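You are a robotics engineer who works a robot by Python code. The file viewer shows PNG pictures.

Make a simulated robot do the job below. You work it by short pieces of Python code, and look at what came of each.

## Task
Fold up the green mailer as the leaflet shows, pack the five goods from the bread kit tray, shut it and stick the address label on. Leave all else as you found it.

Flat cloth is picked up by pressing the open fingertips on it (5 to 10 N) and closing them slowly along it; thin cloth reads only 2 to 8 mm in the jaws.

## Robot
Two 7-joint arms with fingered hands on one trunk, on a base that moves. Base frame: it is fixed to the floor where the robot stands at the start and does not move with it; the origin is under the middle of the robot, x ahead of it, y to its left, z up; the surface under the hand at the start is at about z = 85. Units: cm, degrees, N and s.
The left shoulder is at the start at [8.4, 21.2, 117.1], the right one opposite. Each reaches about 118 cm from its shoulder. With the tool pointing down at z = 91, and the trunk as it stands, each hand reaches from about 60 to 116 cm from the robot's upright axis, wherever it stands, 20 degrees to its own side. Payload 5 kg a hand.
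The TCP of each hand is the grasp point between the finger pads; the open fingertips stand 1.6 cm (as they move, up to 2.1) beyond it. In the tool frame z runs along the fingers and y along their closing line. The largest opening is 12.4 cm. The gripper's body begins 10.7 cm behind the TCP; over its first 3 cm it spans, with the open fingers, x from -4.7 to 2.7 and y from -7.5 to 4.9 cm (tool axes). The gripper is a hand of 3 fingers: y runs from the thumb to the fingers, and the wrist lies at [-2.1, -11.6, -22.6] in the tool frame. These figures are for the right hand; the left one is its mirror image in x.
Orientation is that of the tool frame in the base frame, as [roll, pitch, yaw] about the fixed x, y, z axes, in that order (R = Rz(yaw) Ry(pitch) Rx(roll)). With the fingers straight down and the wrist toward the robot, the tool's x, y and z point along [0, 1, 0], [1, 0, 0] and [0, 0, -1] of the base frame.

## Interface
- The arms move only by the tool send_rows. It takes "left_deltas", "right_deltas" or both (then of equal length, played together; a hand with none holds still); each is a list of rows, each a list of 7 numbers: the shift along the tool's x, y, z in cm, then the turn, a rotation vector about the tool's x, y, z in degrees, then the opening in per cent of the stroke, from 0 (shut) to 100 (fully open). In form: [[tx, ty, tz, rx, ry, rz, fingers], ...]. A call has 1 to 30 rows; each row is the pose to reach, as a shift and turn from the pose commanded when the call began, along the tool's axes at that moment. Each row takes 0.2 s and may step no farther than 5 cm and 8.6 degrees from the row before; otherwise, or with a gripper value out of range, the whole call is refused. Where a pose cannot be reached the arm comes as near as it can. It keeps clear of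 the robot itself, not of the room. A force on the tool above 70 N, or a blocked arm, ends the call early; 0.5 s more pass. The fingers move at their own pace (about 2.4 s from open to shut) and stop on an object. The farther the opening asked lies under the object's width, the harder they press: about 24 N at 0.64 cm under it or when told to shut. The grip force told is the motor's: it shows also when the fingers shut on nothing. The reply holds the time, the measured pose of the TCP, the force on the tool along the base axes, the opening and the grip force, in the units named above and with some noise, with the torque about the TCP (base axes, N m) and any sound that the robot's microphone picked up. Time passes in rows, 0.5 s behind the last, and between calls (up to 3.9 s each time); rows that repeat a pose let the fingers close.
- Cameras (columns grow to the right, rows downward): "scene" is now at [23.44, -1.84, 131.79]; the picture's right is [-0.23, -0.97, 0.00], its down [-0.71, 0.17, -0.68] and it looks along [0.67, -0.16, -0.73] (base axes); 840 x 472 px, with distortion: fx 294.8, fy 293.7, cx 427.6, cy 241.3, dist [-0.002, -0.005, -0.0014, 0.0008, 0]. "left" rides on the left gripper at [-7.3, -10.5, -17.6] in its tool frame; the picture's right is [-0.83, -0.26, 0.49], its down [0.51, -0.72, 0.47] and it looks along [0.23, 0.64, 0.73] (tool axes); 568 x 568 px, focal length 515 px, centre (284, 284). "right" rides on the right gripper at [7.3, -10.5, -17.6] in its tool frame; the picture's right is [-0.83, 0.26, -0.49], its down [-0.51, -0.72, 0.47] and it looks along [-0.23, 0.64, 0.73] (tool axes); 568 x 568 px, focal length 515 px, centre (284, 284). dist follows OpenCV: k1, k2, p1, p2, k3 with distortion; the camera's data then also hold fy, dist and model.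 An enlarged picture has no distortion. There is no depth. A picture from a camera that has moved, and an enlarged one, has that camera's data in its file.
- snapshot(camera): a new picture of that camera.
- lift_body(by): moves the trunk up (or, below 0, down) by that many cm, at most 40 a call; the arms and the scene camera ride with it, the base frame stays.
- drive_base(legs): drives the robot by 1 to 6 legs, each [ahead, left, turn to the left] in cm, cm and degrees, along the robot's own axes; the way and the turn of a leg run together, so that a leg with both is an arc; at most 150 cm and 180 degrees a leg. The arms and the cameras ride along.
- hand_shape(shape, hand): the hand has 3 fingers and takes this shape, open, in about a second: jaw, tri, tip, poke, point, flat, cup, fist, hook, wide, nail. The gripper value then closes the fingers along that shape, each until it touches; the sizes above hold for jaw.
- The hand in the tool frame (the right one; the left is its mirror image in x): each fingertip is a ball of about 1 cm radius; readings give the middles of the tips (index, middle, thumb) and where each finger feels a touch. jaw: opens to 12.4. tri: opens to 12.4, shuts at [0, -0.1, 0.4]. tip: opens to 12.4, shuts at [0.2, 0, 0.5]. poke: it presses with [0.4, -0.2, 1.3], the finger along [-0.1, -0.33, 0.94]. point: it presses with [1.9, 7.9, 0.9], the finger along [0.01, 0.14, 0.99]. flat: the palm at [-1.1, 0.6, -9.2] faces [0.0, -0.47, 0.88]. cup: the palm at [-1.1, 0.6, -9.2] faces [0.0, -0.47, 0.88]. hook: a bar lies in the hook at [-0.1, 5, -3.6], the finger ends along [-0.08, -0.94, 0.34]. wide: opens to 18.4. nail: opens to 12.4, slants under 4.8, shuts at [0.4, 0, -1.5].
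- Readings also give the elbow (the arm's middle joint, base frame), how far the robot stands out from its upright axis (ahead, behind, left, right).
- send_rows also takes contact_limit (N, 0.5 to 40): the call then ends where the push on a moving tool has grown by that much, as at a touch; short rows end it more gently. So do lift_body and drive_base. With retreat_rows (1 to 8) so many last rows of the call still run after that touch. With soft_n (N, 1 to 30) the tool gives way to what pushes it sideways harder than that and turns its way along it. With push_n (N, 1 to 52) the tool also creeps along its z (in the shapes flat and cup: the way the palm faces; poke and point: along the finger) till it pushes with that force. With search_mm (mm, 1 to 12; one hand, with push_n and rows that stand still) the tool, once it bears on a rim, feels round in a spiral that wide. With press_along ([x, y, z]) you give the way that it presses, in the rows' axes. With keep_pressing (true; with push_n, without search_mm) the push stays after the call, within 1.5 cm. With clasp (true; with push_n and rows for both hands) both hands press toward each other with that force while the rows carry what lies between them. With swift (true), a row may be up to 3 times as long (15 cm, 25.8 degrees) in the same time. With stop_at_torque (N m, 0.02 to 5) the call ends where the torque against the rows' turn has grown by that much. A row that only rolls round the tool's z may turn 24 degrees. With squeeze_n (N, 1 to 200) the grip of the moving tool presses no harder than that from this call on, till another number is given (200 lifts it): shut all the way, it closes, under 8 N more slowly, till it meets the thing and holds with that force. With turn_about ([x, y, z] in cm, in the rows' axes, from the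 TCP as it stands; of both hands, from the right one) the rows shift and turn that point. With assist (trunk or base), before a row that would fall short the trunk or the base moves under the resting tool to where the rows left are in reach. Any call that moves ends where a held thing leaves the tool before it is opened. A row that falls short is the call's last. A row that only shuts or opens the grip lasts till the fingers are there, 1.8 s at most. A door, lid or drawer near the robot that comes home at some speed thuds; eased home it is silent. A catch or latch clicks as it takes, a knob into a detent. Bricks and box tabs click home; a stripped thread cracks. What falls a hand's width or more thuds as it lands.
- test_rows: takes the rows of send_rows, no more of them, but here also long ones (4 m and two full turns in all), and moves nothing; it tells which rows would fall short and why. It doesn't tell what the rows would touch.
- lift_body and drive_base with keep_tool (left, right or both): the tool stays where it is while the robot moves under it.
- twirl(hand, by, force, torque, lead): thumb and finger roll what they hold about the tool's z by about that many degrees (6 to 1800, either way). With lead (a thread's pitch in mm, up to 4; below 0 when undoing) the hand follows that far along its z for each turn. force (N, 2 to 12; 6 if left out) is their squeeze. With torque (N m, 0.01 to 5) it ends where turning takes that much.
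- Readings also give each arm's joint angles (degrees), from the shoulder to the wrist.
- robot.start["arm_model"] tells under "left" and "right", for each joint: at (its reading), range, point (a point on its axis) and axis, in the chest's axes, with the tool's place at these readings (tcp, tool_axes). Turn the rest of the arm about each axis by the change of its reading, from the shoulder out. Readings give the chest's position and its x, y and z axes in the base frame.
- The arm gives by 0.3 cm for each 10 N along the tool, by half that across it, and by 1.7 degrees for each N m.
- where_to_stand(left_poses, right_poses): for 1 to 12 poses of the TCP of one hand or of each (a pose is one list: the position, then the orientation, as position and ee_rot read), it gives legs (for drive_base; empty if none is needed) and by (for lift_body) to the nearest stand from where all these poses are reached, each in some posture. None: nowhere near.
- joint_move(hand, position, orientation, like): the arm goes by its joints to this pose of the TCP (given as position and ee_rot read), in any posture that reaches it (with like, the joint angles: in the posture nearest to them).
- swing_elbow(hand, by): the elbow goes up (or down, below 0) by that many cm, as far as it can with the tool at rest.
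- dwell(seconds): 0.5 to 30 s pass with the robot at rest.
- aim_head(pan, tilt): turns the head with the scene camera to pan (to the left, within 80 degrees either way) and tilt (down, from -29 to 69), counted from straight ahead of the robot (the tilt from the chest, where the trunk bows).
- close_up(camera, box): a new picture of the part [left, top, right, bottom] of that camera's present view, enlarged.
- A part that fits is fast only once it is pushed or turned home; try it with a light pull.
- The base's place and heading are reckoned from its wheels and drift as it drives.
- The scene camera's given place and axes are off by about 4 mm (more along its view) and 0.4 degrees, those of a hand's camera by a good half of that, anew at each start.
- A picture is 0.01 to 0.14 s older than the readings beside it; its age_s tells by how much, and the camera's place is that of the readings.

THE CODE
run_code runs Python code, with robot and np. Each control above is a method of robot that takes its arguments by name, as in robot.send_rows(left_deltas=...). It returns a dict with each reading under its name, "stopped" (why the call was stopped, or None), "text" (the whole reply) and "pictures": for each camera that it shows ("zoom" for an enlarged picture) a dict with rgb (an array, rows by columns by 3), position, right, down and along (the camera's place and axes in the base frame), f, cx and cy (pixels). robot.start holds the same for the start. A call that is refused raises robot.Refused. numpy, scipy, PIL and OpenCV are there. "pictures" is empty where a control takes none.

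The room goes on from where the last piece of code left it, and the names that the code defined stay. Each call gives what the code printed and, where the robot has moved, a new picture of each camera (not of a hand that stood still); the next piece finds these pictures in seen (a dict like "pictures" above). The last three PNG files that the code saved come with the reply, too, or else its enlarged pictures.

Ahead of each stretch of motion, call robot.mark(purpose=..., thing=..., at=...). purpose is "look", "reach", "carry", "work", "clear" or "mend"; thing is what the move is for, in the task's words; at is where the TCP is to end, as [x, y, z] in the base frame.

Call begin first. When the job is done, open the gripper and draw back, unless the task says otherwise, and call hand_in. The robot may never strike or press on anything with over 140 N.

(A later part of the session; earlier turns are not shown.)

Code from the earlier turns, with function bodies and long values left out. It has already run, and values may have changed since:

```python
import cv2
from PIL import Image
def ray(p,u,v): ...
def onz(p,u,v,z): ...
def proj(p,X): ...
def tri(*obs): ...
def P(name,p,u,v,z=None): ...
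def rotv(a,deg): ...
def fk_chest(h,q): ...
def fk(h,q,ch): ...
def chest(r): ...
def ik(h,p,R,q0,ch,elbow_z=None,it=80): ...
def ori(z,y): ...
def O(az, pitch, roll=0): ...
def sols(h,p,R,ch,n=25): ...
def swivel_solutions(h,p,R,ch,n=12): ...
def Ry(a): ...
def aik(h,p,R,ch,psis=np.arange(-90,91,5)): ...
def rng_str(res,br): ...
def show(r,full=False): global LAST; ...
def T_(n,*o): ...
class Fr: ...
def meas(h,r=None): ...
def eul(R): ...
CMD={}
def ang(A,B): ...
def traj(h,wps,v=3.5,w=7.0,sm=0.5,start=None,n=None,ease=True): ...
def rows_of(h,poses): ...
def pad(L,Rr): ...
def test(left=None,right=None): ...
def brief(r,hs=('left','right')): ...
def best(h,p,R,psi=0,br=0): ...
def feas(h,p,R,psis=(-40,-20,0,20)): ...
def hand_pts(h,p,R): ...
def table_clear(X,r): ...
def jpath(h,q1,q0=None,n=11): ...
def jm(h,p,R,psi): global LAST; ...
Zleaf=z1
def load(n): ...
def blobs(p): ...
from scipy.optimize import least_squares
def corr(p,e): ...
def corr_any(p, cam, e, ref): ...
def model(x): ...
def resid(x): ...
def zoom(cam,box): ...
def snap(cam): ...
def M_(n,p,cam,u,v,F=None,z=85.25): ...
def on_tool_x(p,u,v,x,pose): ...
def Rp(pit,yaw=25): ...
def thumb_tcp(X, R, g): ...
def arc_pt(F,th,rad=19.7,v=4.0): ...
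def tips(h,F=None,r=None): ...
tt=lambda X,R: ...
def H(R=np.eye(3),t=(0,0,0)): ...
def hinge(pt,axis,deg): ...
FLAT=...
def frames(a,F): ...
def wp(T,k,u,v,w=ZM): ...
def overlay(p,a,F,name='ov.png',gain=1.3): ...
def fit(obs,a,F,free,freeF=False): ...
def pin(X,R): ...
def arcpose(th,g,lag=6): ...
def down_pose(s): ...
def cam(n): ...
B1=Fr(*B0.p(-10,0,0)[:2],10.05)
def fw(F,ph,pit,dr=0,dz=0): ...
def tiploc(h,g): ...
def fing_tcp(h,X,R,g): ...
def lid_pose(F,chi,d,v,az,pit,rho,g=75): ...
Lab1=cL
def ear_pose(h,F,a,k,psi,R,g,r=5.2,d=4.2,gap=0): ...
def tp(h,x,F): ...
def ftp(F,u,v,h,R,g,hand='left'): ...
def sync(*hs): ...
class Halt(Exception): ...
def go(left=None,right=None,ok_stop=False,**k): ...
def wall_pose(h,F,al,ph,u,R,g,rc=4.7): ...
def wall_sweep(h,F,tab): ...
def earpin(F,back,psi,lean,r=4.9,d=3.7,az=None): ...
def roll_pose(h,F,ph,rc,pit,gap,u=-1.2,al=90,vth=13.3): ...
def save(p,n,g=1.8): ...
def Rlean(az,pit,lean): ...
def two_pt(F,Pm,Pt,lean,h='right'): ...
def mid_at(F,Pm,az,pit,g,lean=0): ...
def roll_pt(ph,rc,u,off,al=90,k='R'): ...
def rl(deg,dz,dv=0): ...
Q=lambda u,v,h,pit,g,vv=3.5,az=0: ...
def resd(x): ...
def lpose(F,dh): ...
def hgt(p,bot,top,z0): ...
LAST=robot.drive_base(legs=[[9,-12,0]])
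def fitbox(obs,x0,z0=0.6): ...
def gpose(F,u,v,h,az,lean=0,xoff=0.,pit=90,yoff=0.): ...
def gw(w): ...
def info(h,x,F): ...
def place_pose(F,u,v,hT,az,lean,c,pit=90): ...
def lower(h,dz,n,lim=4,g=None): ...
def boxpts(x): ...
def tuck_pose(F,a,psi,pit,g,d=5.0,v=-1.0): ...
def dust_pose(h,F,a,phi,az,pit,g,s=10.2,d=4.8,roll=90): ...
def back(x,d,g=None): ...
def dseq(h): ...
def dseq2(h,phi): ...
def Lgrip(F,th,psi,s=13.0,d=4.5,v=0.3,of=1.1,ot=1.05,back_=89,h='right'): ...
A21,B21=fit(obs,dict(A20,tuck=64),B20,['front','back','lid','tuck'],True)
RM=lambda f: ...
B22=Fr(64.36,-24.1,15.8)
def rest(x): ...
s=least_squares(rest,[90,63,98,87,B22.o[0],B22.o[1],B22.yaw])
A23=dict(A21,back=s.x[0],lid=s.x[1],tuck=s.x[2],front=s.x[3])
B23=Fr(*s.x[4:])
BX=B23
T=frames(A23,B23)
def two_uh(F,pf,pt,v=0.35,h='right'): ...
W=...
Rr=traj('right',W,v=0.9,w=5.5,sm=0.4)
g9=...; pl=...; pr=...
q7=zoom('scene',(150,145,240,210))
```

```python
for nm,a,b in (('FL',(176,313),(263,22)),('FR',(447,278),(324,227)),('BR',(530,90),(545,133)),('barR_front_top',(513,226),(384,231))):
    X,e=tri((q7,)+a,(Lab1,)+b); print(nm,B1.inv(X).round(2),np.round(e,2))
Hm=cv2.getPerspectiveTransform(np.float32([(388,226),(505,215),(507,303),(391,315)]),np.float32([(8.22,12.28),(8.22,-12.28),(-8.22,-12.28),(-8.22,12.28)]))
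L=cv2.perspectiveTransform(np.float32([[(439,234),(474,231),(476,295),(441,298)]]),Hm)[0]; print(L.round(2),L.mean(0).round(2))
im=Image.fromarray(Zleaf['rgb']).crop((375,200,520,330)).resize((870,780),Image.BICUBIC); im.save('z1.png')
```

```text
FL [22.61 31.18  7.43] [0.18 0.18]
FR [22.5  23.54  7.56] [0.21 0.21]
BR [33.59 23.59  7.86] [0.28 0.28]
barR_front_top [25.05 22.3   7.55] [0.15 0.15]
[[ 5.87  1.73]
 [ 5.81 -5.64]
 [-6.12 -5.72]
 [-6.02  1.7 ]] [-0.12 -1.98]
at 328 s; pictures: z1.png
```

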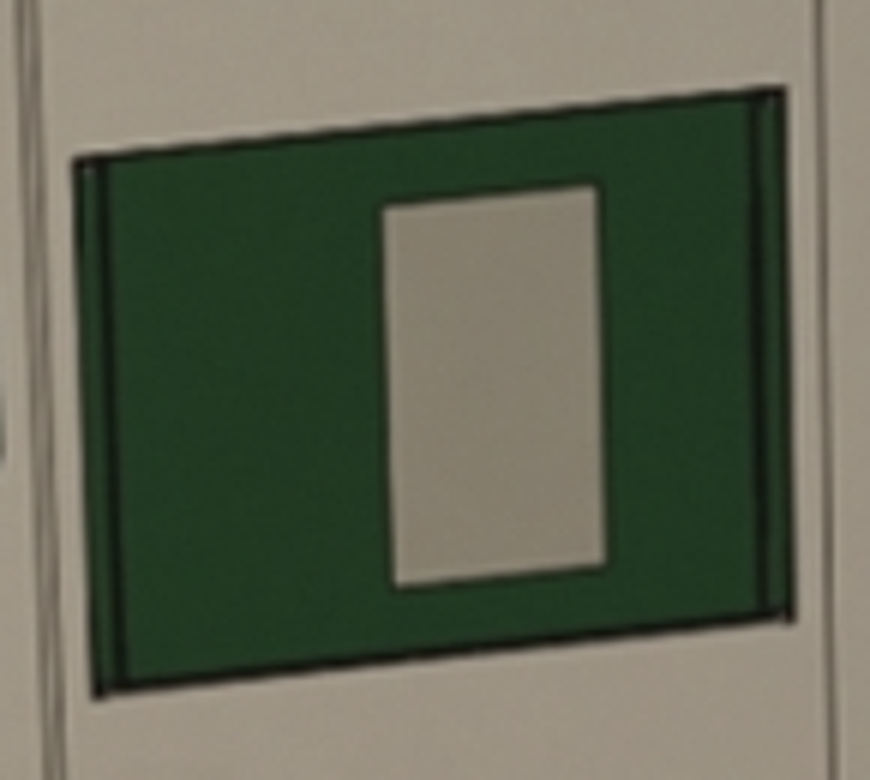

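```python
pR,RR=CMD['right']; pL,RL=CMD['left']
Rsb=B23.r(O(80,72))
WR=[(pR+[0,0,-0.35],RR,28,0.35),(pR+[0,0,1.5],RR,28,0.9),(pR+[0,0,6]+B23.R@[1,-2,0],B23.r(O(12,86)),24),(B23.p(4,-14,15),Rsb,0)]
Rr=traj('right',WR,v=3,w=7,sm=0.35)
Rlab=B1.r(O(-0.5,35)); Xlab=B1.p(24.25,27.2,7.62); plab=pin(Xlab,Rlab)
WL=[(pL+B23.R@[1.2,0.5,1.5],RL,0,1.5),(B1.p(17.5,11,11.5),B1.r(O(-72,66)),6),(B1.p(17,22,10.5),B1.r(O(-25,46)),16),(plab+B1.R@[-5.5,0,0.3],Rlab,23)]
Ll=traj('left',WL,v=3,w=7,sm=0.45)
for x in Ll[::2]: print(info('left',x,B1))
print(feas('left',plab,Rlab))
if test(Ll,Rr):
    robot.mark(purpose='reach',thing='address label',at=[float(x) for x in plab])
    r=go(Ll,Rr,ok_stop=True)
    print(tips('left',B1).round(2))
    a=dict(A23,back=90,lid=90,tuck=86)
    g9=zoom('scene',(230,150,420,280)); overlay(g9,a,B23,'ovs.png',2.2)
```

```text
[[16.6, 4.0, 4.7], [19.0, 3.9, 4.7], [17.4, 6.1, 4.2]] g0 wrist[20. 23. 23.] cam[10. 20. 19.]
[[17.5, 5.3, 7.0], [19.9, 5.4, 7.0], [18.2, 7.5, 6.4]] g1 wrist[19. 25. 25.] cam[10. 22. 20.]
[[17.2, 8.7, 10.8], [19.5, 9.3, 10.8], [17.3, 11.4, 9.9]] g5 wrist[14. 30. 27.] cam[ 6. 24. 23.]
[[17.4, 11.6, 11.6], [19.5, 12.7, 11.6], [16.8, 14.5, 10.3]] g8 wrist[ 9. 33. 26.] cam[ 2. 25. 22.]
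[[17.7, 14.5, 11.6], [19.5, 16.1, 11.6], [16.4, 17.4, 9.8]] g10 wrist[ 4. 34. 23.] cam[-1. 25. 20.]
[[18.0, 17.5, 11.6], [19.5, 19.4, 11.6], [16.1, 20.1, 9.3]] g13 wrist[-0. 35. 21.] cam[-3. 25. 18.]
[[18.4, 20.7, 11.5], [19.4, 22.9, 11.5], [15.9, 22.8, 8.7]] g16 wrist[-4. 34. 18.] cam[-4. 24. 15.]
[[19.3, 23.6, 10.7], [19.8, 26.0, 10.7], [16.5, 25.1, 7.3]] g19 wrist[-6. 32. 15.] cam[-4. 22. 12.]
[[20.1, 26.2, 10.0], [20.2, 28.6, 10.0], [17.2, 27.1, 6.0]] g22 wrist[-7. 30. 12.] cam[-2. 20. 10.]
-90..35 [100  -7 -25  53] [100 -25 -29  87] [100 -35 -37 112] [100 -37 -47 131]
TEST 18 rows: every row is in reach
left fingertips at the last pose, as now bent (base frame): [[69.8, 7.9, 93.4], [69.2, 10.3, 93.3], [68.9, 8.8, 92.7]]
right fingertips at the last pose, as now bent (base frame): [[70.9, -34.0, 100.5], [73.3, -33.7, 100.5], [72.2, -39.2, 98.8]]
  * left joints allow a turn about the tool's z of: [50.0, -300.0]
  * right joints allow a turn about the tool's z of: [210.0, -130.0]
 left: box [13.36 30.59  7.95] F [-0.48  0.13  0.3 ] T [0.02 0.   0.04] w 2.95 gf 0.1 err 0.25 0.3
    q [43.4, 41.7, -7.1, 108.9, -1.4, -26.2, 43.5] elbow [1.74, 11.4, 83.1]
    left_fingertips [[-0.87, 2.44, 0.51], [1.63, 2.39, 0.41], [-0.01, -2.52, 0.28]]
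 right: box [  4.07 -14.05  15.05] F [ 0.19 -0.05  0.5 ] T [ 0.01 -0.04 -0.01] w 0.0 gf 24.3 err 0.1 0.1
    q [102.4, 37.9, -58.8, 83.7, 112.5, -68.4, -49.0] elbow [44.96, -83.87, 106.24]
    right_fingertips [[0.64, 0.67, 0.4], [-1.47, 0.31, 0.35], [-0.2, -0.58, 0.15]]
[[20.11 26.38  9.66]
 [20.03 28.89  9.68]
 [17.1  27.27  5.72]]
at 333 s; pictures: scene, right, left, ovs.png
```

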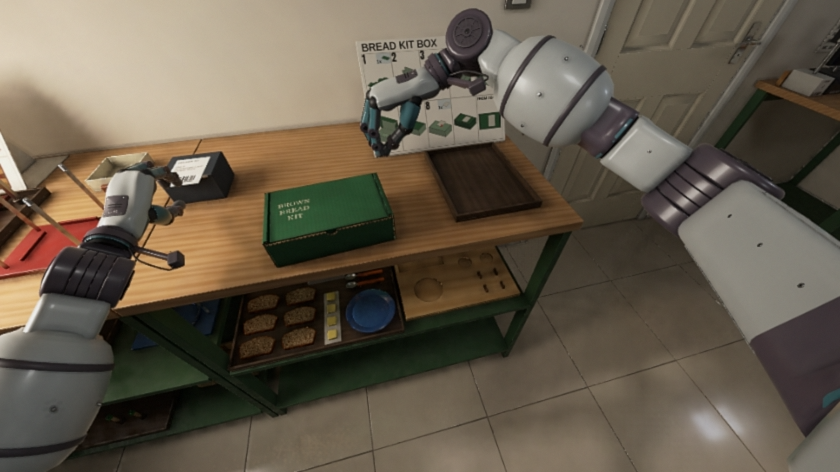

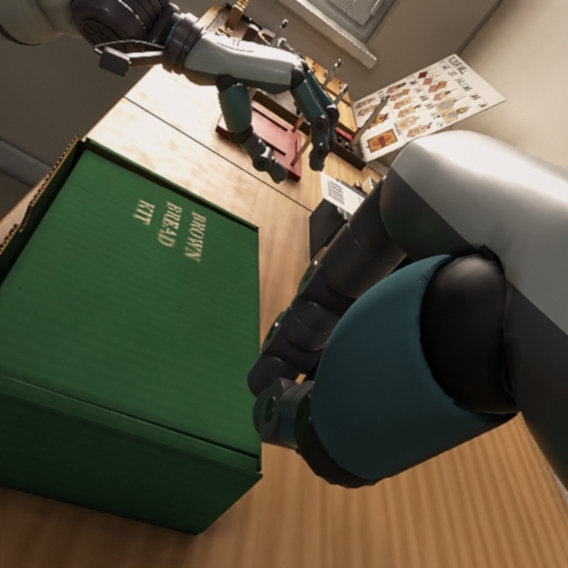

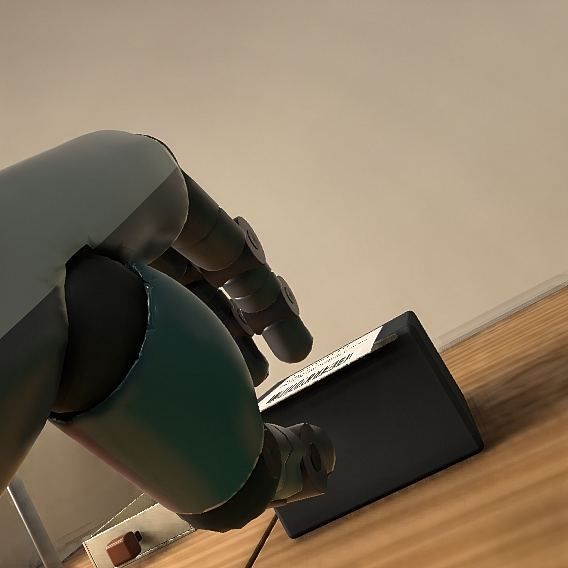

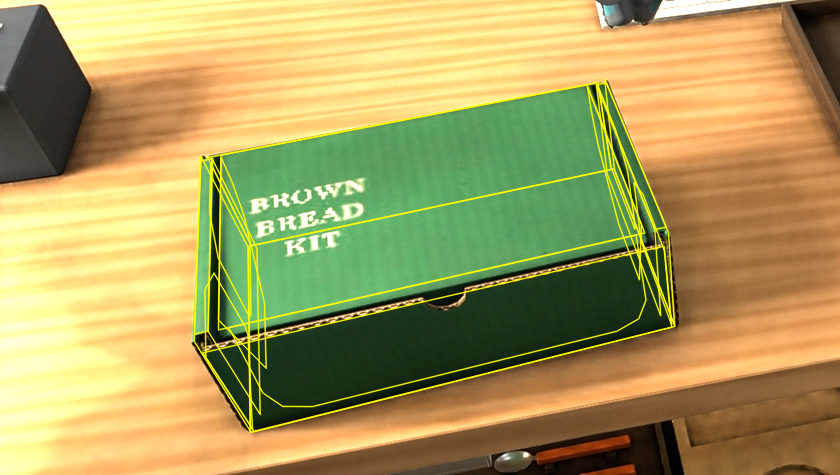

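```python
l1=zoom('left',(240,290,430,440)); save(l1,'z1.png',1.6)
l2=zoom('right',(295,160,385,250)); save(l2,'z2.png',1.6)
l3=zoom('scene',(150,145,240,210)); save(l3,'z3.png',1.3)
```

```text
at 333 s; pictures: z1.png, z2.png, z3.png
```

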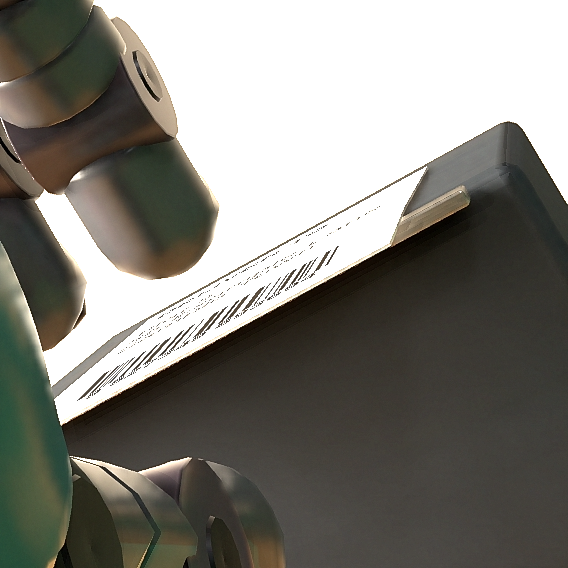

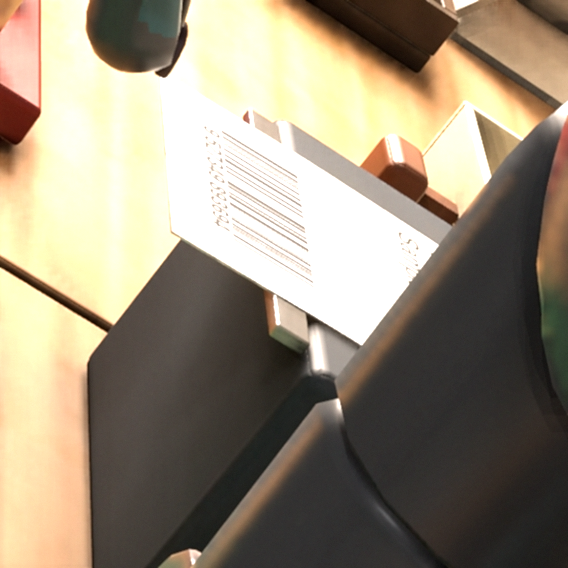

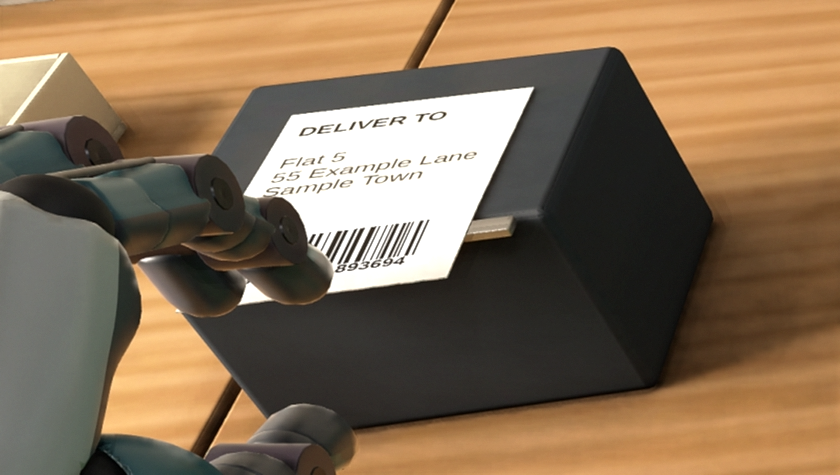

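```python
FRl,e=tri((l1,391,245),(l2,171,232),(l3,447,278)); print('FR',B1.inv(FRl).round(2),np.round(e,2))
BRl,e=tri((l1,427,166),(l3,533,87)); print('BR',B1.inv(BRl).round(2),np.round(e,2))
X,e=tri((l1,467,198),(l2,270,333),(l3,512,232)); print('bar front',B1.inv(X).round(2),np.round(e,2))
FLl=onz(q7,176,313,FRl[2]); BLl=onz(l3,291,114,BRl[2]); print('FL',B1.inv(FLl).round(2),'BL',B1.inv(BLl).round(2))
print('size',np.linalg.norm(FLl-FRl).round(2),np.linalg.norm(BRl-FRl).round(2))
```

```text
FR [22.51 23.74  7.37] [0.06 0.06 0.01]
BR [33.91 23.78  7.48] [0.01 0.01]
bar front [24.93 22.53  7.22] [0.03 0.02 0.04]
FL [22.55 31.36  7.37] BL [34.02 31.41  7.48]
size 7.61 11.4
at 333 s; pictures: none, as the robot has not moved
```

```python
sync('left')
Rlab=B1.r(O(0.2,35)); plab=pin(B1.p(24.15,27.35,7.42),Rlab)
Ll=traj('left',[(plab,Rlab,17)],v=1.8,w=6,sm=0.45)+[(plab,Rlab,0)]
r=go(Ll,None,squeeze_n=12); print(tips('left',B1).round(2))
l1=zoom('left',(200,270,430,460)); save(l1,'z1.png',1.6)
l2=zoom('right',(295,160,385,250)); save(l2,'z2.png',1.4)
l3=zoom('scene',(150,145,240,210)); save(l3,'z3.png',1.3)
```

```text
* left joints allow a turn about the tool's z of: [290.0, -290.0]
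 left: box [18.78 30.04  8.24] F [1.77 0.03 5.1 ] T [ 0.03 -0.09  0.01] w 0.3 gf 12.0 err 0.57 0.5
    q [50.9, 39.3, -11.2, 101.2, -2.9, -24.9, 43.2] elbow [6.89, 10.35, 83.5]
    left_fingertips [[-0.81, 0.9, 0.49], [1.47, 0.98, 0.53], [-0.07, -1.03, 0.18]]
    left_touch [[-0.73, 0.17, 0.76], [1.67, 0.22, 0.94], [-0.03, -0.25, -0.33]]
 right: box [  4.04 -14.06  15.06] F [0.32 0.02 0.6 ] T [ 0.02  0.   -0.02] w 0.0 gf 24.6 err 0.1 0.1
[[24.68 26.44  8.7 ]
 [24.74 28.72  8.75]
 [23.32 27.17  7.29]]
at 336 s; pictures: scene, left, z1.png, z2.png, z3.png
```

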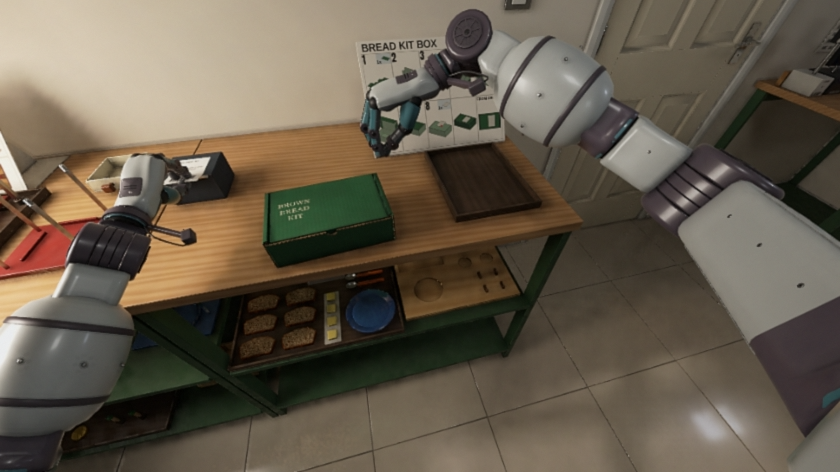

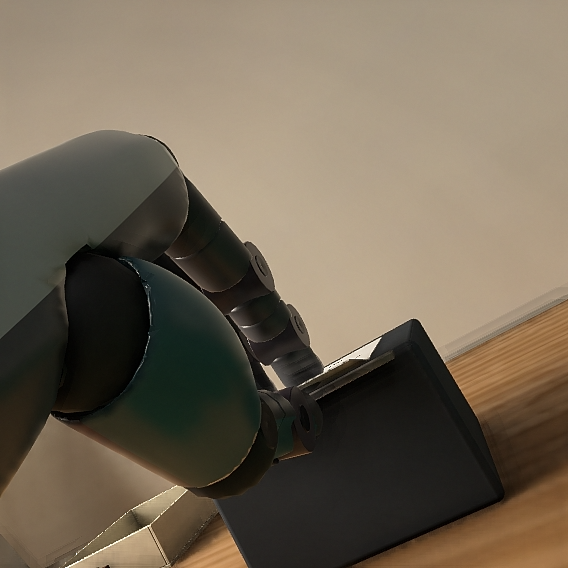

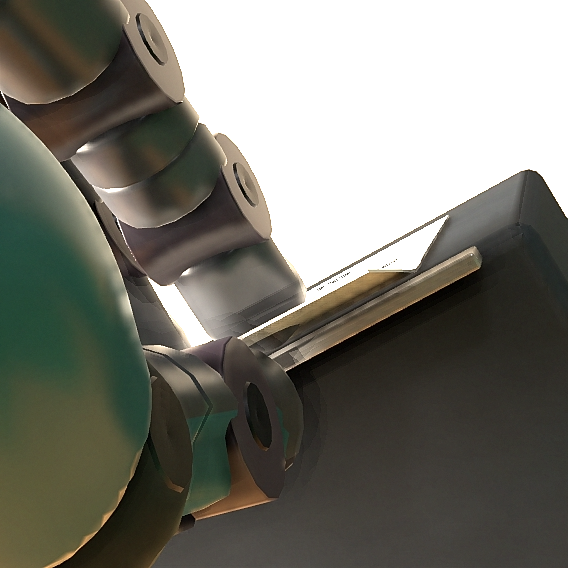

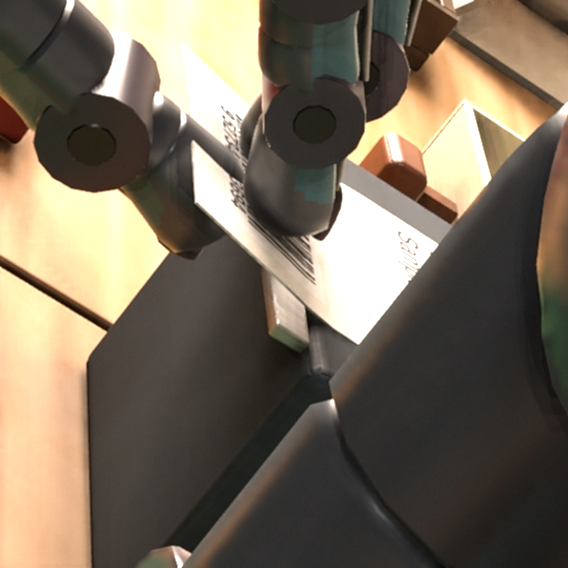

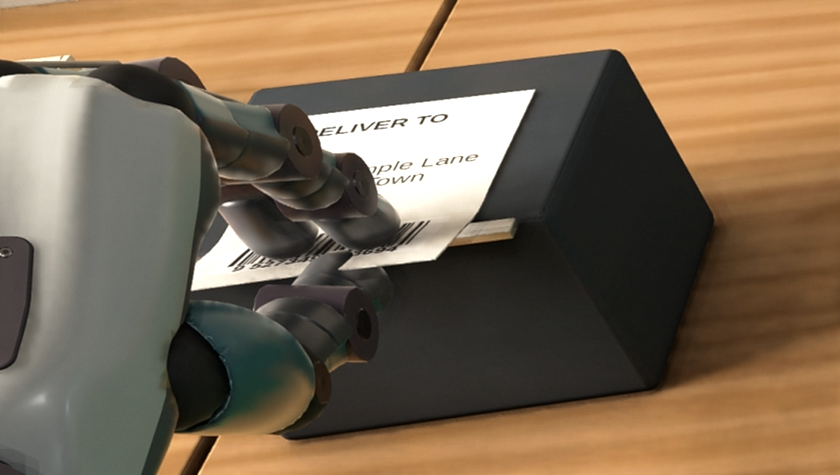

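```python
pL,RL=CMD['left']
Ll=traj('left',[(pL+B1.R@[0.1,0,2.0],RL,0),(pL+B1.R@[0.0,0,4.5],B1.r(O(0.2,30)),0),(pL+B1.R@[-1.5,0,7.5],B1.r(O(0.2,24)),0)],v=0.9,w=4,sm=0.4)
robot.mark(purpose='work',thing='address label: peel it off the printer',at=[float(x) for x in Ll[-1][0]])
r=go(Ll,None,contact_limit=14); print(tips('left',B1).round(2))
l2=zoom('right',(275,100,425,250)); save(l2,'z2.png',1.4)
l3=zoom('scene',(130,110,260,210)); save(l3,'z3.png',1.3)
```

```text
* left joints allow a turn about the tool's z of: [280.0, -310.0]
 left: box [17.1  30.39 15.37] F [ 0.39 -0.11 -0.1 ] T [-0.    0.02 -0.01] w 0.37 gf 11.8 err 0.31 0.3
    q [49.2, 35.6, -4.6, 105.1, -7.7, -19.7, 42.7] elbow [6.92, 8.12, 81.6]
    left_fingertips [[-0.83, 0.63, 0.43], [1.53, 0.76, 0.29], [-0.04, -0.9, 0.26]]
    left_touch [[-0.78, -0.05, 0.33], [1.57, -0.07, 0.24], [-0.06, -0.11, 0.24]]
 right: box [  4.07 -14.05  15.05] F [-0.31  1.12  0.8 ] T [-0.02 -0.01 -0.02] w 0.0 gf 23.9 err 0.1 0.2
[[22.71 26.6  15.77]
 [22.62 28.96 15.95]
 [21.92 27.39 14.44]]
at 341 s; pictures: scene, left, z2.png, z3.png
```

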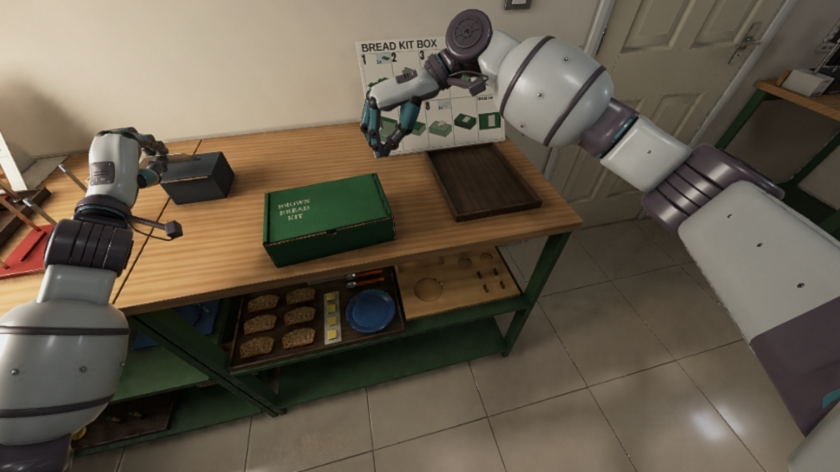

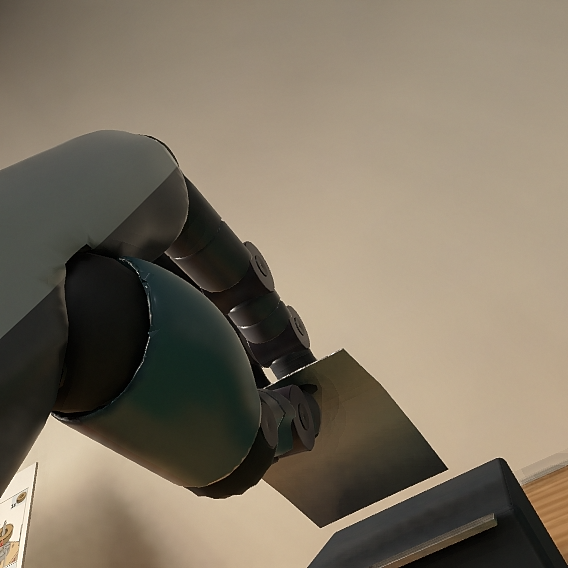

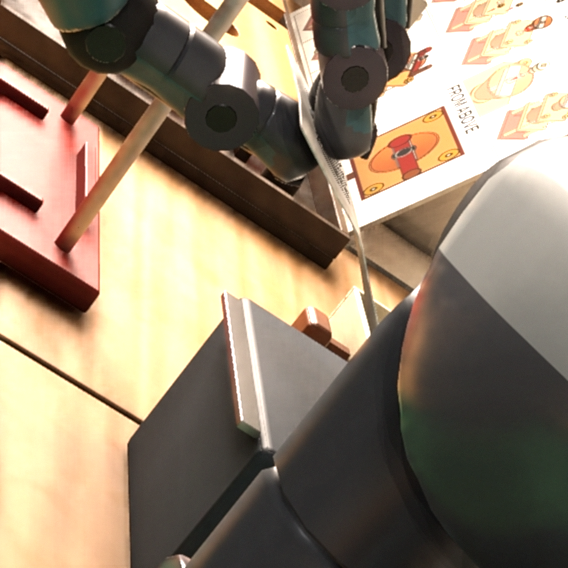

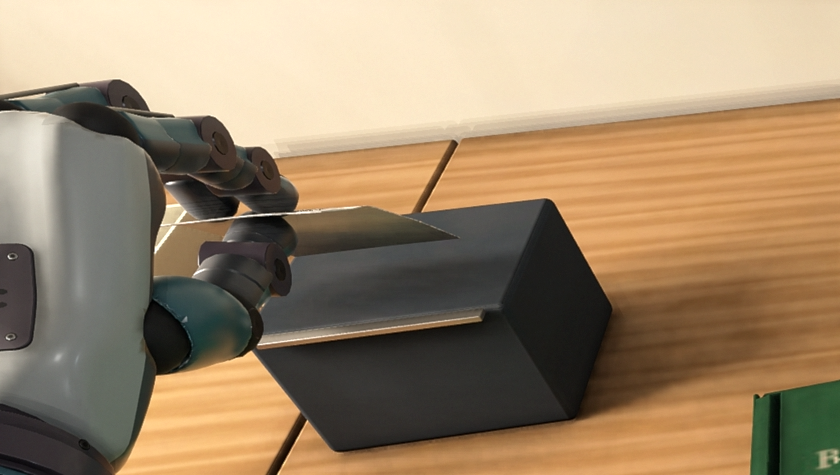

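```python
l1=zoom('left',(240,320,470,550)); save(l1,'z1.png',2.2)
l3=zoom('scene',(135,135,215,180)); save(l3,'z3.png',1.6)
l2=zoom('right',(320,95,410,200)); save(l2,'z2.png',1.3)
```

```text
at 341 s; pictures: z1.png, z3.png, z2.png
```

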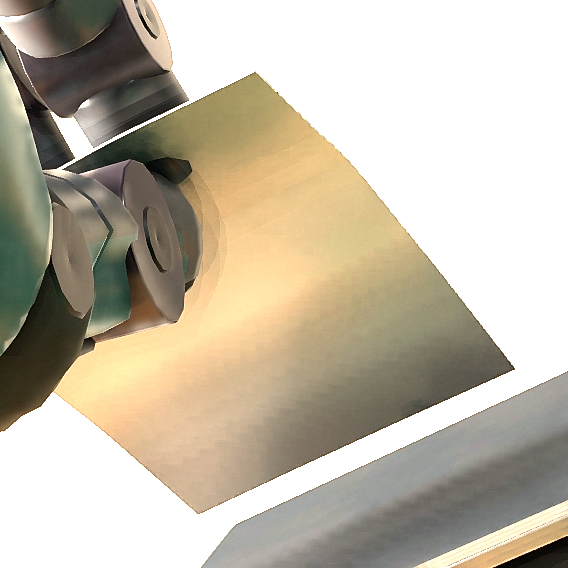

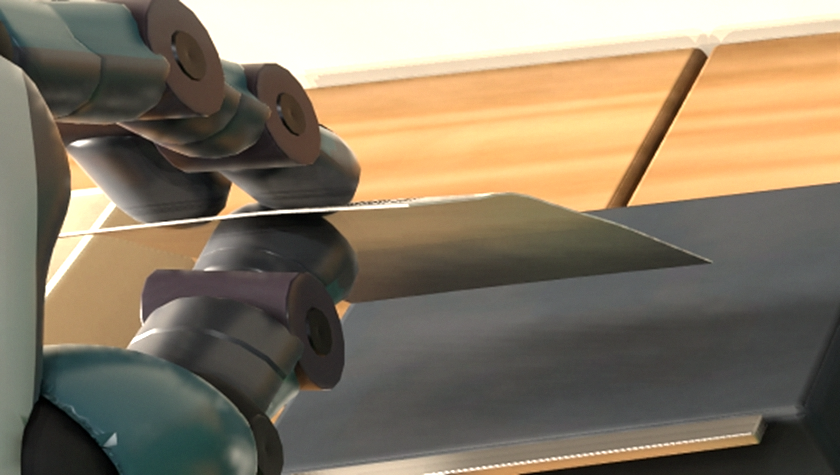

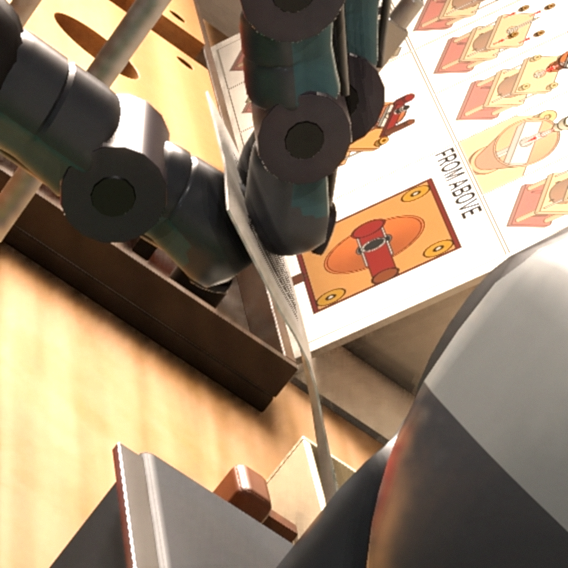

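```python
p,R=meas('left'); P={}
for nm,obs_ in (('NR',[(l1,255,72),(l3,409,205),(l2,227,210)]),('KR',[(l1,352,167),(l3,512,194)]),('FR',[(l1,514,369),(l3,711,263)])):
    X,e=tri(*obs_); P[nm]=X; print(nm,'tool',(R.T@(X-p)).round(2),'B1',B1.inv(X).round(2),np.round(e,2))
# far-left corner: on its ray, 7.6 from FR
o=l1['position']; d=ray(l1,198,513); b=(o-P['FR'])@d; t=-b+np.sqrt(b*b-((o-P['FR'])@(o-P['FR'])-7.61**2)); t2=-b-np.sqrt(b*b-((o-P['FR'])@(o-P['FR'])-7.61**2))
for tt in (t,t2): X=o+tt*d; print('FL tool',(R.T@(X-p)).round(2),'B1',B1.inv(X).round(2))
print('NL ray on z=-1.5:',[ (R.T@(l2['position']+tt*ray(l2,207,92)-p)).round(2) for tt in np.arange(60,66,1.5)])
g9=zoom('scene',(245,160,410,275)); save(g9,'z3.png',2.4); pr=snap('right'); save(pr,'z2.png',2.2)
```

```text
NR tool [-3.54 -0.25 -0.94] B1 [21.11 23.88 15.51] [0.11 0.04 0.07]
KR tool [-3.51 -0.42  3.11] B1 [24.74 23.94 13.7 ] [0.11 0.11]
FR tool [-3.6  -2.62  9.98] B1 [30.1  23.9   8.88] [0.06 0.06]
FL tool [ 4.   -2.52 10.32] B1 [30.41 31.51  8.86]
FL tool [ 1.67 -4.12  4.7 ] B1 [24.64 29.14  9.69]
NL ray on z=-1.5: [array([-2.71,  0.53, -3.07]), array([-1.28,  0.42, -2.61]), array([ 0.14,  0.31, -2.16]), array([ 1.57,  0.19, -1.7 ])]
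at 341 s; pictures: z3.png, z2.png
```

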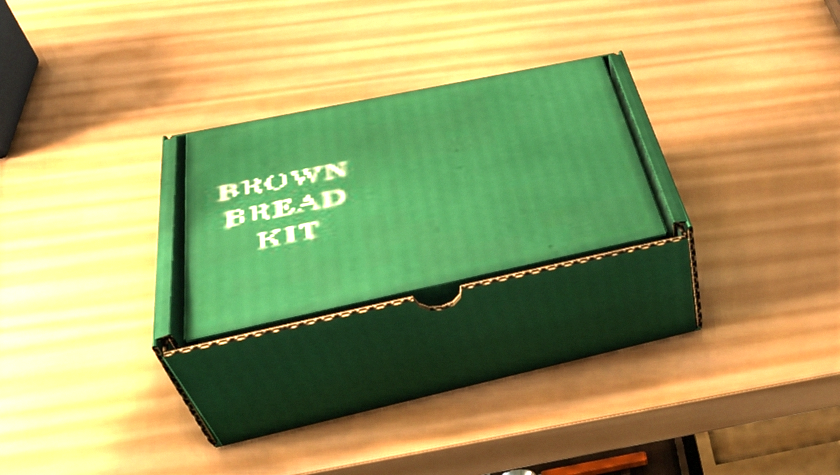

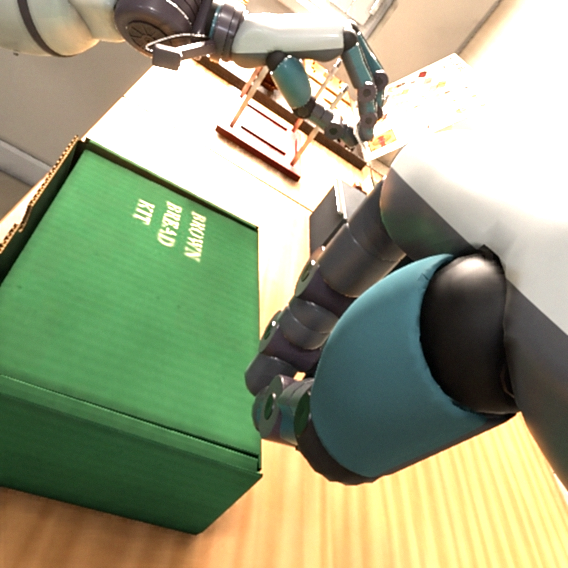

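```python
import inspect
s0=snap('scene'); l0=snap('left'); r0=snap('right')
save(s0,'s0.png',1.0); save(l0,'l0.png',1.0); save(r0,'r0.png',1.0)
print(meas('left'),meas('right'))
```

```text
(array([ 72.62,   9.61, 100.37]), array([[-0.18,  0.4 ,  0.9 ],
       [ 0.98,  0.07,  0.17],
       [ 0.  ,  0.91, -0.41]])) (array([ 71.95, -36.69, 100.05]), array([[-1.  , -0.09, -0.03],
       [-0.09,  0.95,  0.31],
       [ 0.  ,  0.31, -0.95]]))
at 341 s; pictures: s0.png, l0.png, r0.png
```

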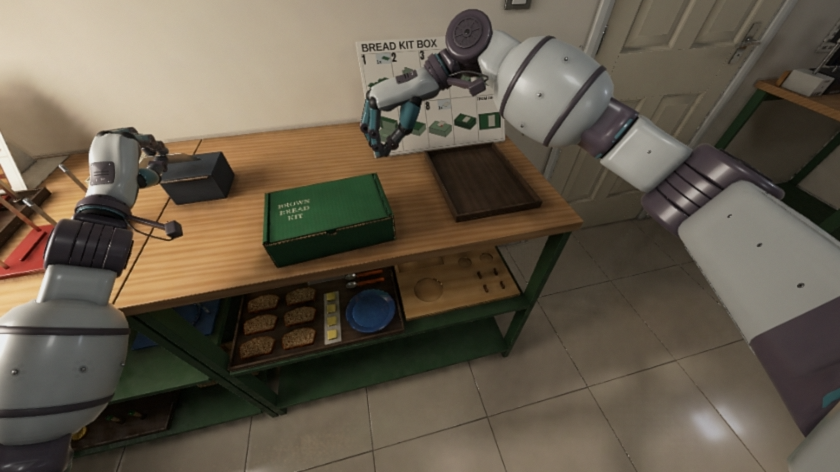

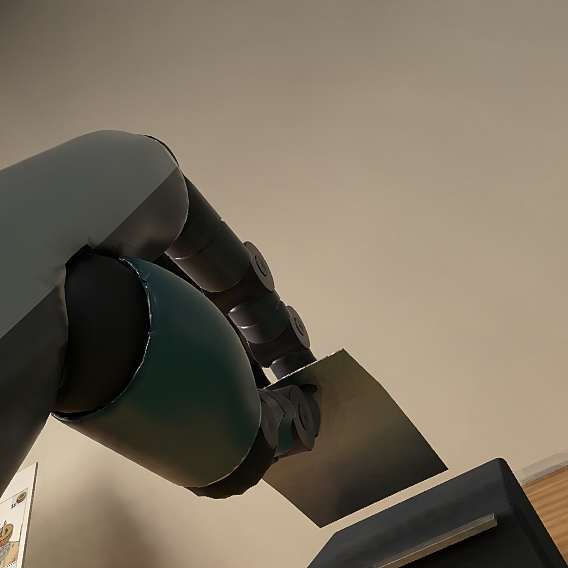

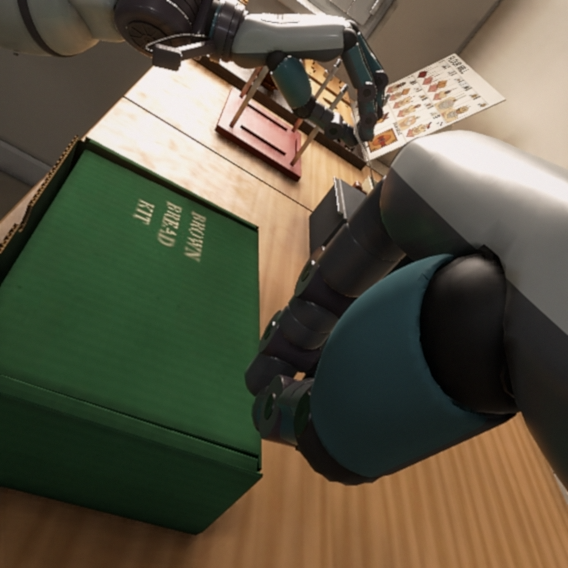

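```python
zl=zoom('scene',[440,85,520,135]); save(zl,'zl.png',1.2)
zb=zoom('scene',[245,160,415,275]); overlay(zb,A23,B23,'zb.png',1.6)
zc=zoom('scene',[110,115,250,215]); save(zc,'zc.png',1.6)
print(A23,B23,BX); print(FLAT.keys()); print(FLAT['lid'])
T=frames(A23,B23)
print([B23.inv(wp(T,'lid',u,v)).round(2) for u,v in FLAT['lid']])
```

```text
{'front': np.float64(85.64118244053321), 'back': np.float64(90.80709595236668), 'lid': np.float64(61.92204981556345), 'dL': 92, 'BL': 90, 'FL': 90, 'BR': 90, 'FR': 90, 'oR': np.float64(88.03676149674457), 'iR': 180, 'oL': np.float64(89.22133267907408), 'iL': 180, 'dR': 92, 'tuck': np.float64(102.55846688552992)} Fr(64.27,-24.24,15.52,85.00) Fr(64.27,-24.24,15.52,85.00)
dict_keys(['base', 'front', 'back', 'lid', 'tuck', 'FL', 'BL', 'oL', 'sL', 'iL', 'dL', 'FR', 'BR', 'oR', 'sR', 'iR', 'dR'])
[(15.25, -11.2), (30.65, -11.2), (30.65, 11.2), (15.25, 11.2)]
[array([  8.  , -11.2 ,   7.28]), array([ -5.69, -11.2 ,  14.34]), array([-5.69, 11.2 , 14.34]), array([ 8.  , 11.2 ,  7.28])]
at 341 s; pictures: zl.png, zb.png, zc.png
```

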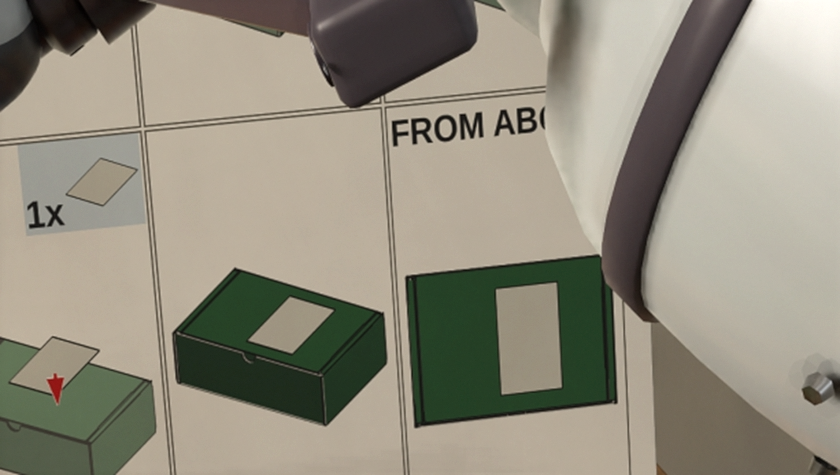

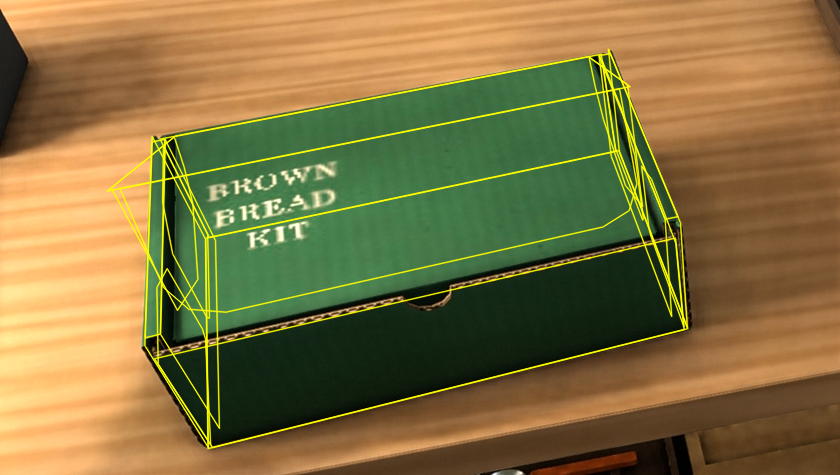

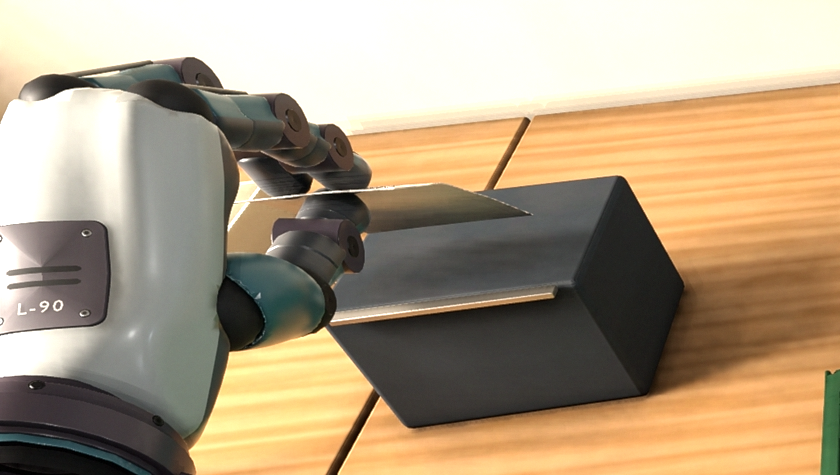

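```python
A24=dict(A23); A24.update(back=90,lid=90)
# lid front corners: triangulate
for nm,a,b in [('FL',(176,342),(83,150)),('BL',(175,138),(257,232)),('BR',(597,57),(257,457))]:
    X,e=tri((zb,*a),(r0,*b)); print(nm,B23.inv(X).round(2),np.round(e,2))
RL=B23.r(O(0,33))
def pinchpose(u,v,h,R): return B23.p(u,v,h)-R@np.array([0.22,-0.3,0.4])
ph=pinchpose(-1.5,-2.0,16.0,RL)
p0,R0=CMD['left']; print(B23.inv(p0))
mid=B23.p(5.5,20,18.0)
TL=traj('left',[(mid,B23.r(O(-3,28)),0),(ph,RL,0)],v=3.2,sm=0.8)
for x in TL: print(info('left',x,B23))
test(TL,None)
pl=pinchpose(-4.0,-2.0,10.0,RL)
test(TL+[(pl,RL,0),(pl+B23.p(-8,0,1)-B23.p(0,0,0),RL,15)],None)
RR=B23.r(O(85,72))
test(None,[(B23.p(3.7,-2,9),RR,0),(B23.p(-4,-2,8.5),RR,0)])
print(LAST['left_elbow'] if 'left_elbow' in LAST else [k for k in LAST])
```

```text
FL [-7.66 11.13  6.99] [0.02 0.02]
BL [ 7.84 11.22  7.4 ] [0.11 0.11]
BR [  7.51 -11.59   7.53] [0.05 0.05]
[17.32 30.28 15.18]
[[18.0, 29.3, 16.0], [18.2, 31.7, 16.0], [17.1, 30.2, 14.1]] g0 wrist[-8. 35. 14.] cam[-4. 25. 13.]
[[17.3, 28.7, 16.1], [17.6, 31.1, 16.1], [16.4, 29.6, 14.2]] g0 wrist[-9. 34. 14.] cam[-4. 24. 13.]
[[15.5, 27.2, 16.6], [15.7, 29.5, 16.5], [14.6, 28.1, 14.7]] g0 wrist[-10.  32.  15.] cam[-6. 22. 14.]
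[[13.2, 25.2, 17.1], [13.4, 27.5, 17.1], [12.2, 26.1, 15.2]] g0 wrist[-13.  30.  16.] cam[-8. 20. 14.]
[[10.9, 23.1, 17.6], [11.1, 25.5, 17.6], [9.9, 24.0, 15.8]] g0 wrist[-15.  28.  17.] cam[-11.  18.  15.]
[[8.5, 20.9, 18.2], [8.6, 23.3, 18.2], [7.4, 21.8, 16.3]] g0 wrist[-18.  25.  18.] cam[-13.  16.  16.]
[[6.5, 18.4, 18.5], [6.6, 20.8, 18.5], [5.4, 19.2, 16.7]] g0 wrist[-20.  23.  18.] cam[-15.  13.  17.]
[[5.2, 15.5, 18.4], [5.4, 17.9, 18.4], [4.1, 16.4, 16.6]] g0 wrist[-21.  20.  18.] cam[-16.  10.  17.]
[[4.2, 12.5, 18.2], [4.4, 14.9, 18.2], [3.1, 13.4, 16.4]] g0 wrist[-22.  16.  19.] cam[-17.   7.  17.]
[[3.2, 9.4, 18.0], [3.3, 11.7, 18.0], [2.0, 10.2, 16.2]] g0 wrist[-23.  13.  19.] cam[-18.   4.  17.]
[[2.2, 6.2, 17.8], [2.3, 8.6, 17.8], [1.0, 7.0, 16.0]] g0 wrist[-24.  10.  19.] cam[-19.   0.  17.]
[[1.2, 3.1, 17.6], [1.3, 5.5, 17.5], [0.0, 4.0, 15.8]] g0 wrist[-25.   6.  19.] cam[-20.  -3.  17.]
[[0.3, 0.2, 17.3], [0.4, 2.6, 17.3], [-1.0, 1.0, 15.6]] g0 wrist[-26.   3.  19.] cam[-21.  -6.  17.]
[[-0.4, -2.1, 17.2], [-0.4, 0.3, 17.2], [-1.7, -1.3, 15.4]] g0 wrist[-27.   1.  19.] cam[-22.  -9.  17.]
[[-0.7, -2.9, 17.1], [-0.7, -0.5, 17.1], [-2.0, -2.1, 15.4]] g0 wrist[-27.  -0.  19.] cam[-22.  -9.  17.]
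[[-0.7, -3.0, 17.1], [-0.7, -0.6, 17.1], [-2.0, -2.2, 15.4]] g0 wrist[-27.  -0.  19.] cam[-22. -10.  17.]
TEST 16 rows: every row is in reach
left fingertips at the last pose, as now bent (base frame): [[64.3, -27.5, 102.1], [63.6, -25.3, 102.2], [63.0, -27.0, 100.9]]
TEST 18 rows: every row is in reach
left fingertips at the last pose, as now bent (base frame): [[54.1, -30.3, 97.1], [53.4, -28.2, 97.2], [52.9, -29.9, 95.9]]
TEST 2 rows: every row is in reach
right fingertips at the last pose, as now bent (base frame): [[60.2, -26.5, 93.4], [62.5, -26.5, 93.5], [61.2, -27.5, 93.3]]
[6.92, 8.12, 81.6]
at 341 s; pictures: scene
```

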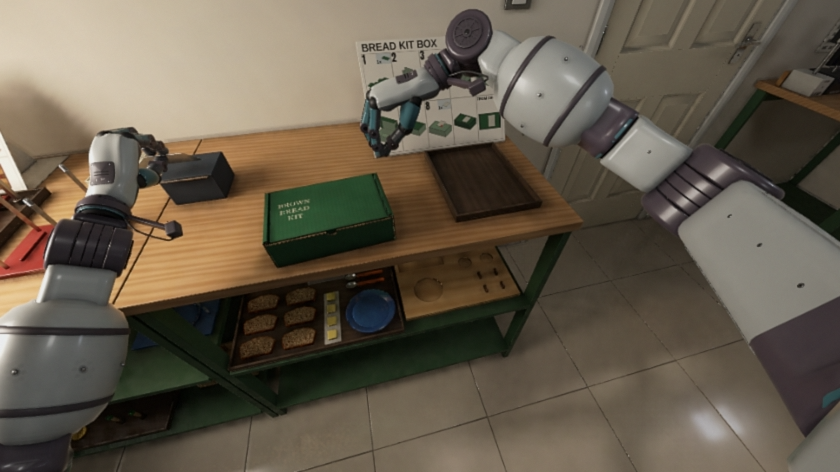

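```python
ph=pinchpose(-1.6,-2.0,16.2,RL)
TL=traj('left',[(B23.p(9,21,18.0),B23.r(O(-3,28)),0),(ph,RL,0)],v=3.0,sm=0.9)
robot.mark(purpose='carry',thing='address label',at=[float(x) for x in ph])
r=go(TL,None)
h1=zoom('scene',[245,140,415,275]); save(h1,'h1.png',1.5)
h2=snap('right'); save(h2,'h2.png',1.2)
h3=snap('left'); save(h3,'h3.png',1.4)
```

```text
* left joints allow a turn about the tool's z of: [320.0, -110.0]
 left: box [-1.81 -2.39 16.82] F [-0.44 -0.09  0.1 ] T [-0.01 -0.01 -0.01] w 0.25 gf 12.2 err 0.23 0.4
    q [52.1, 12.7, -34.2, 130.3, -38.5, -67.1, 40.5] elbow [13.87, -10.1, 74.31]
    left_fingertips [[-0.83, 0.63, 0.43], [1.54, 0.72, 0.42], [-0.13, -1.03, 0.12]]
    left_touch [[-0.84, -0.04, 0.35], [1.69, -0.15, 0.26], [-0.07, -0.08, 0.3]]
 right: box [  4.07 -14.04  15.05] F [0.18 0.26 0.4 ] T [-0.03  0.05  0.02] w 0.0 gf 23.8 err 0.09 0.2
at 345 s; pictures: scene, left, h1.png, h2.png, h3.png
```

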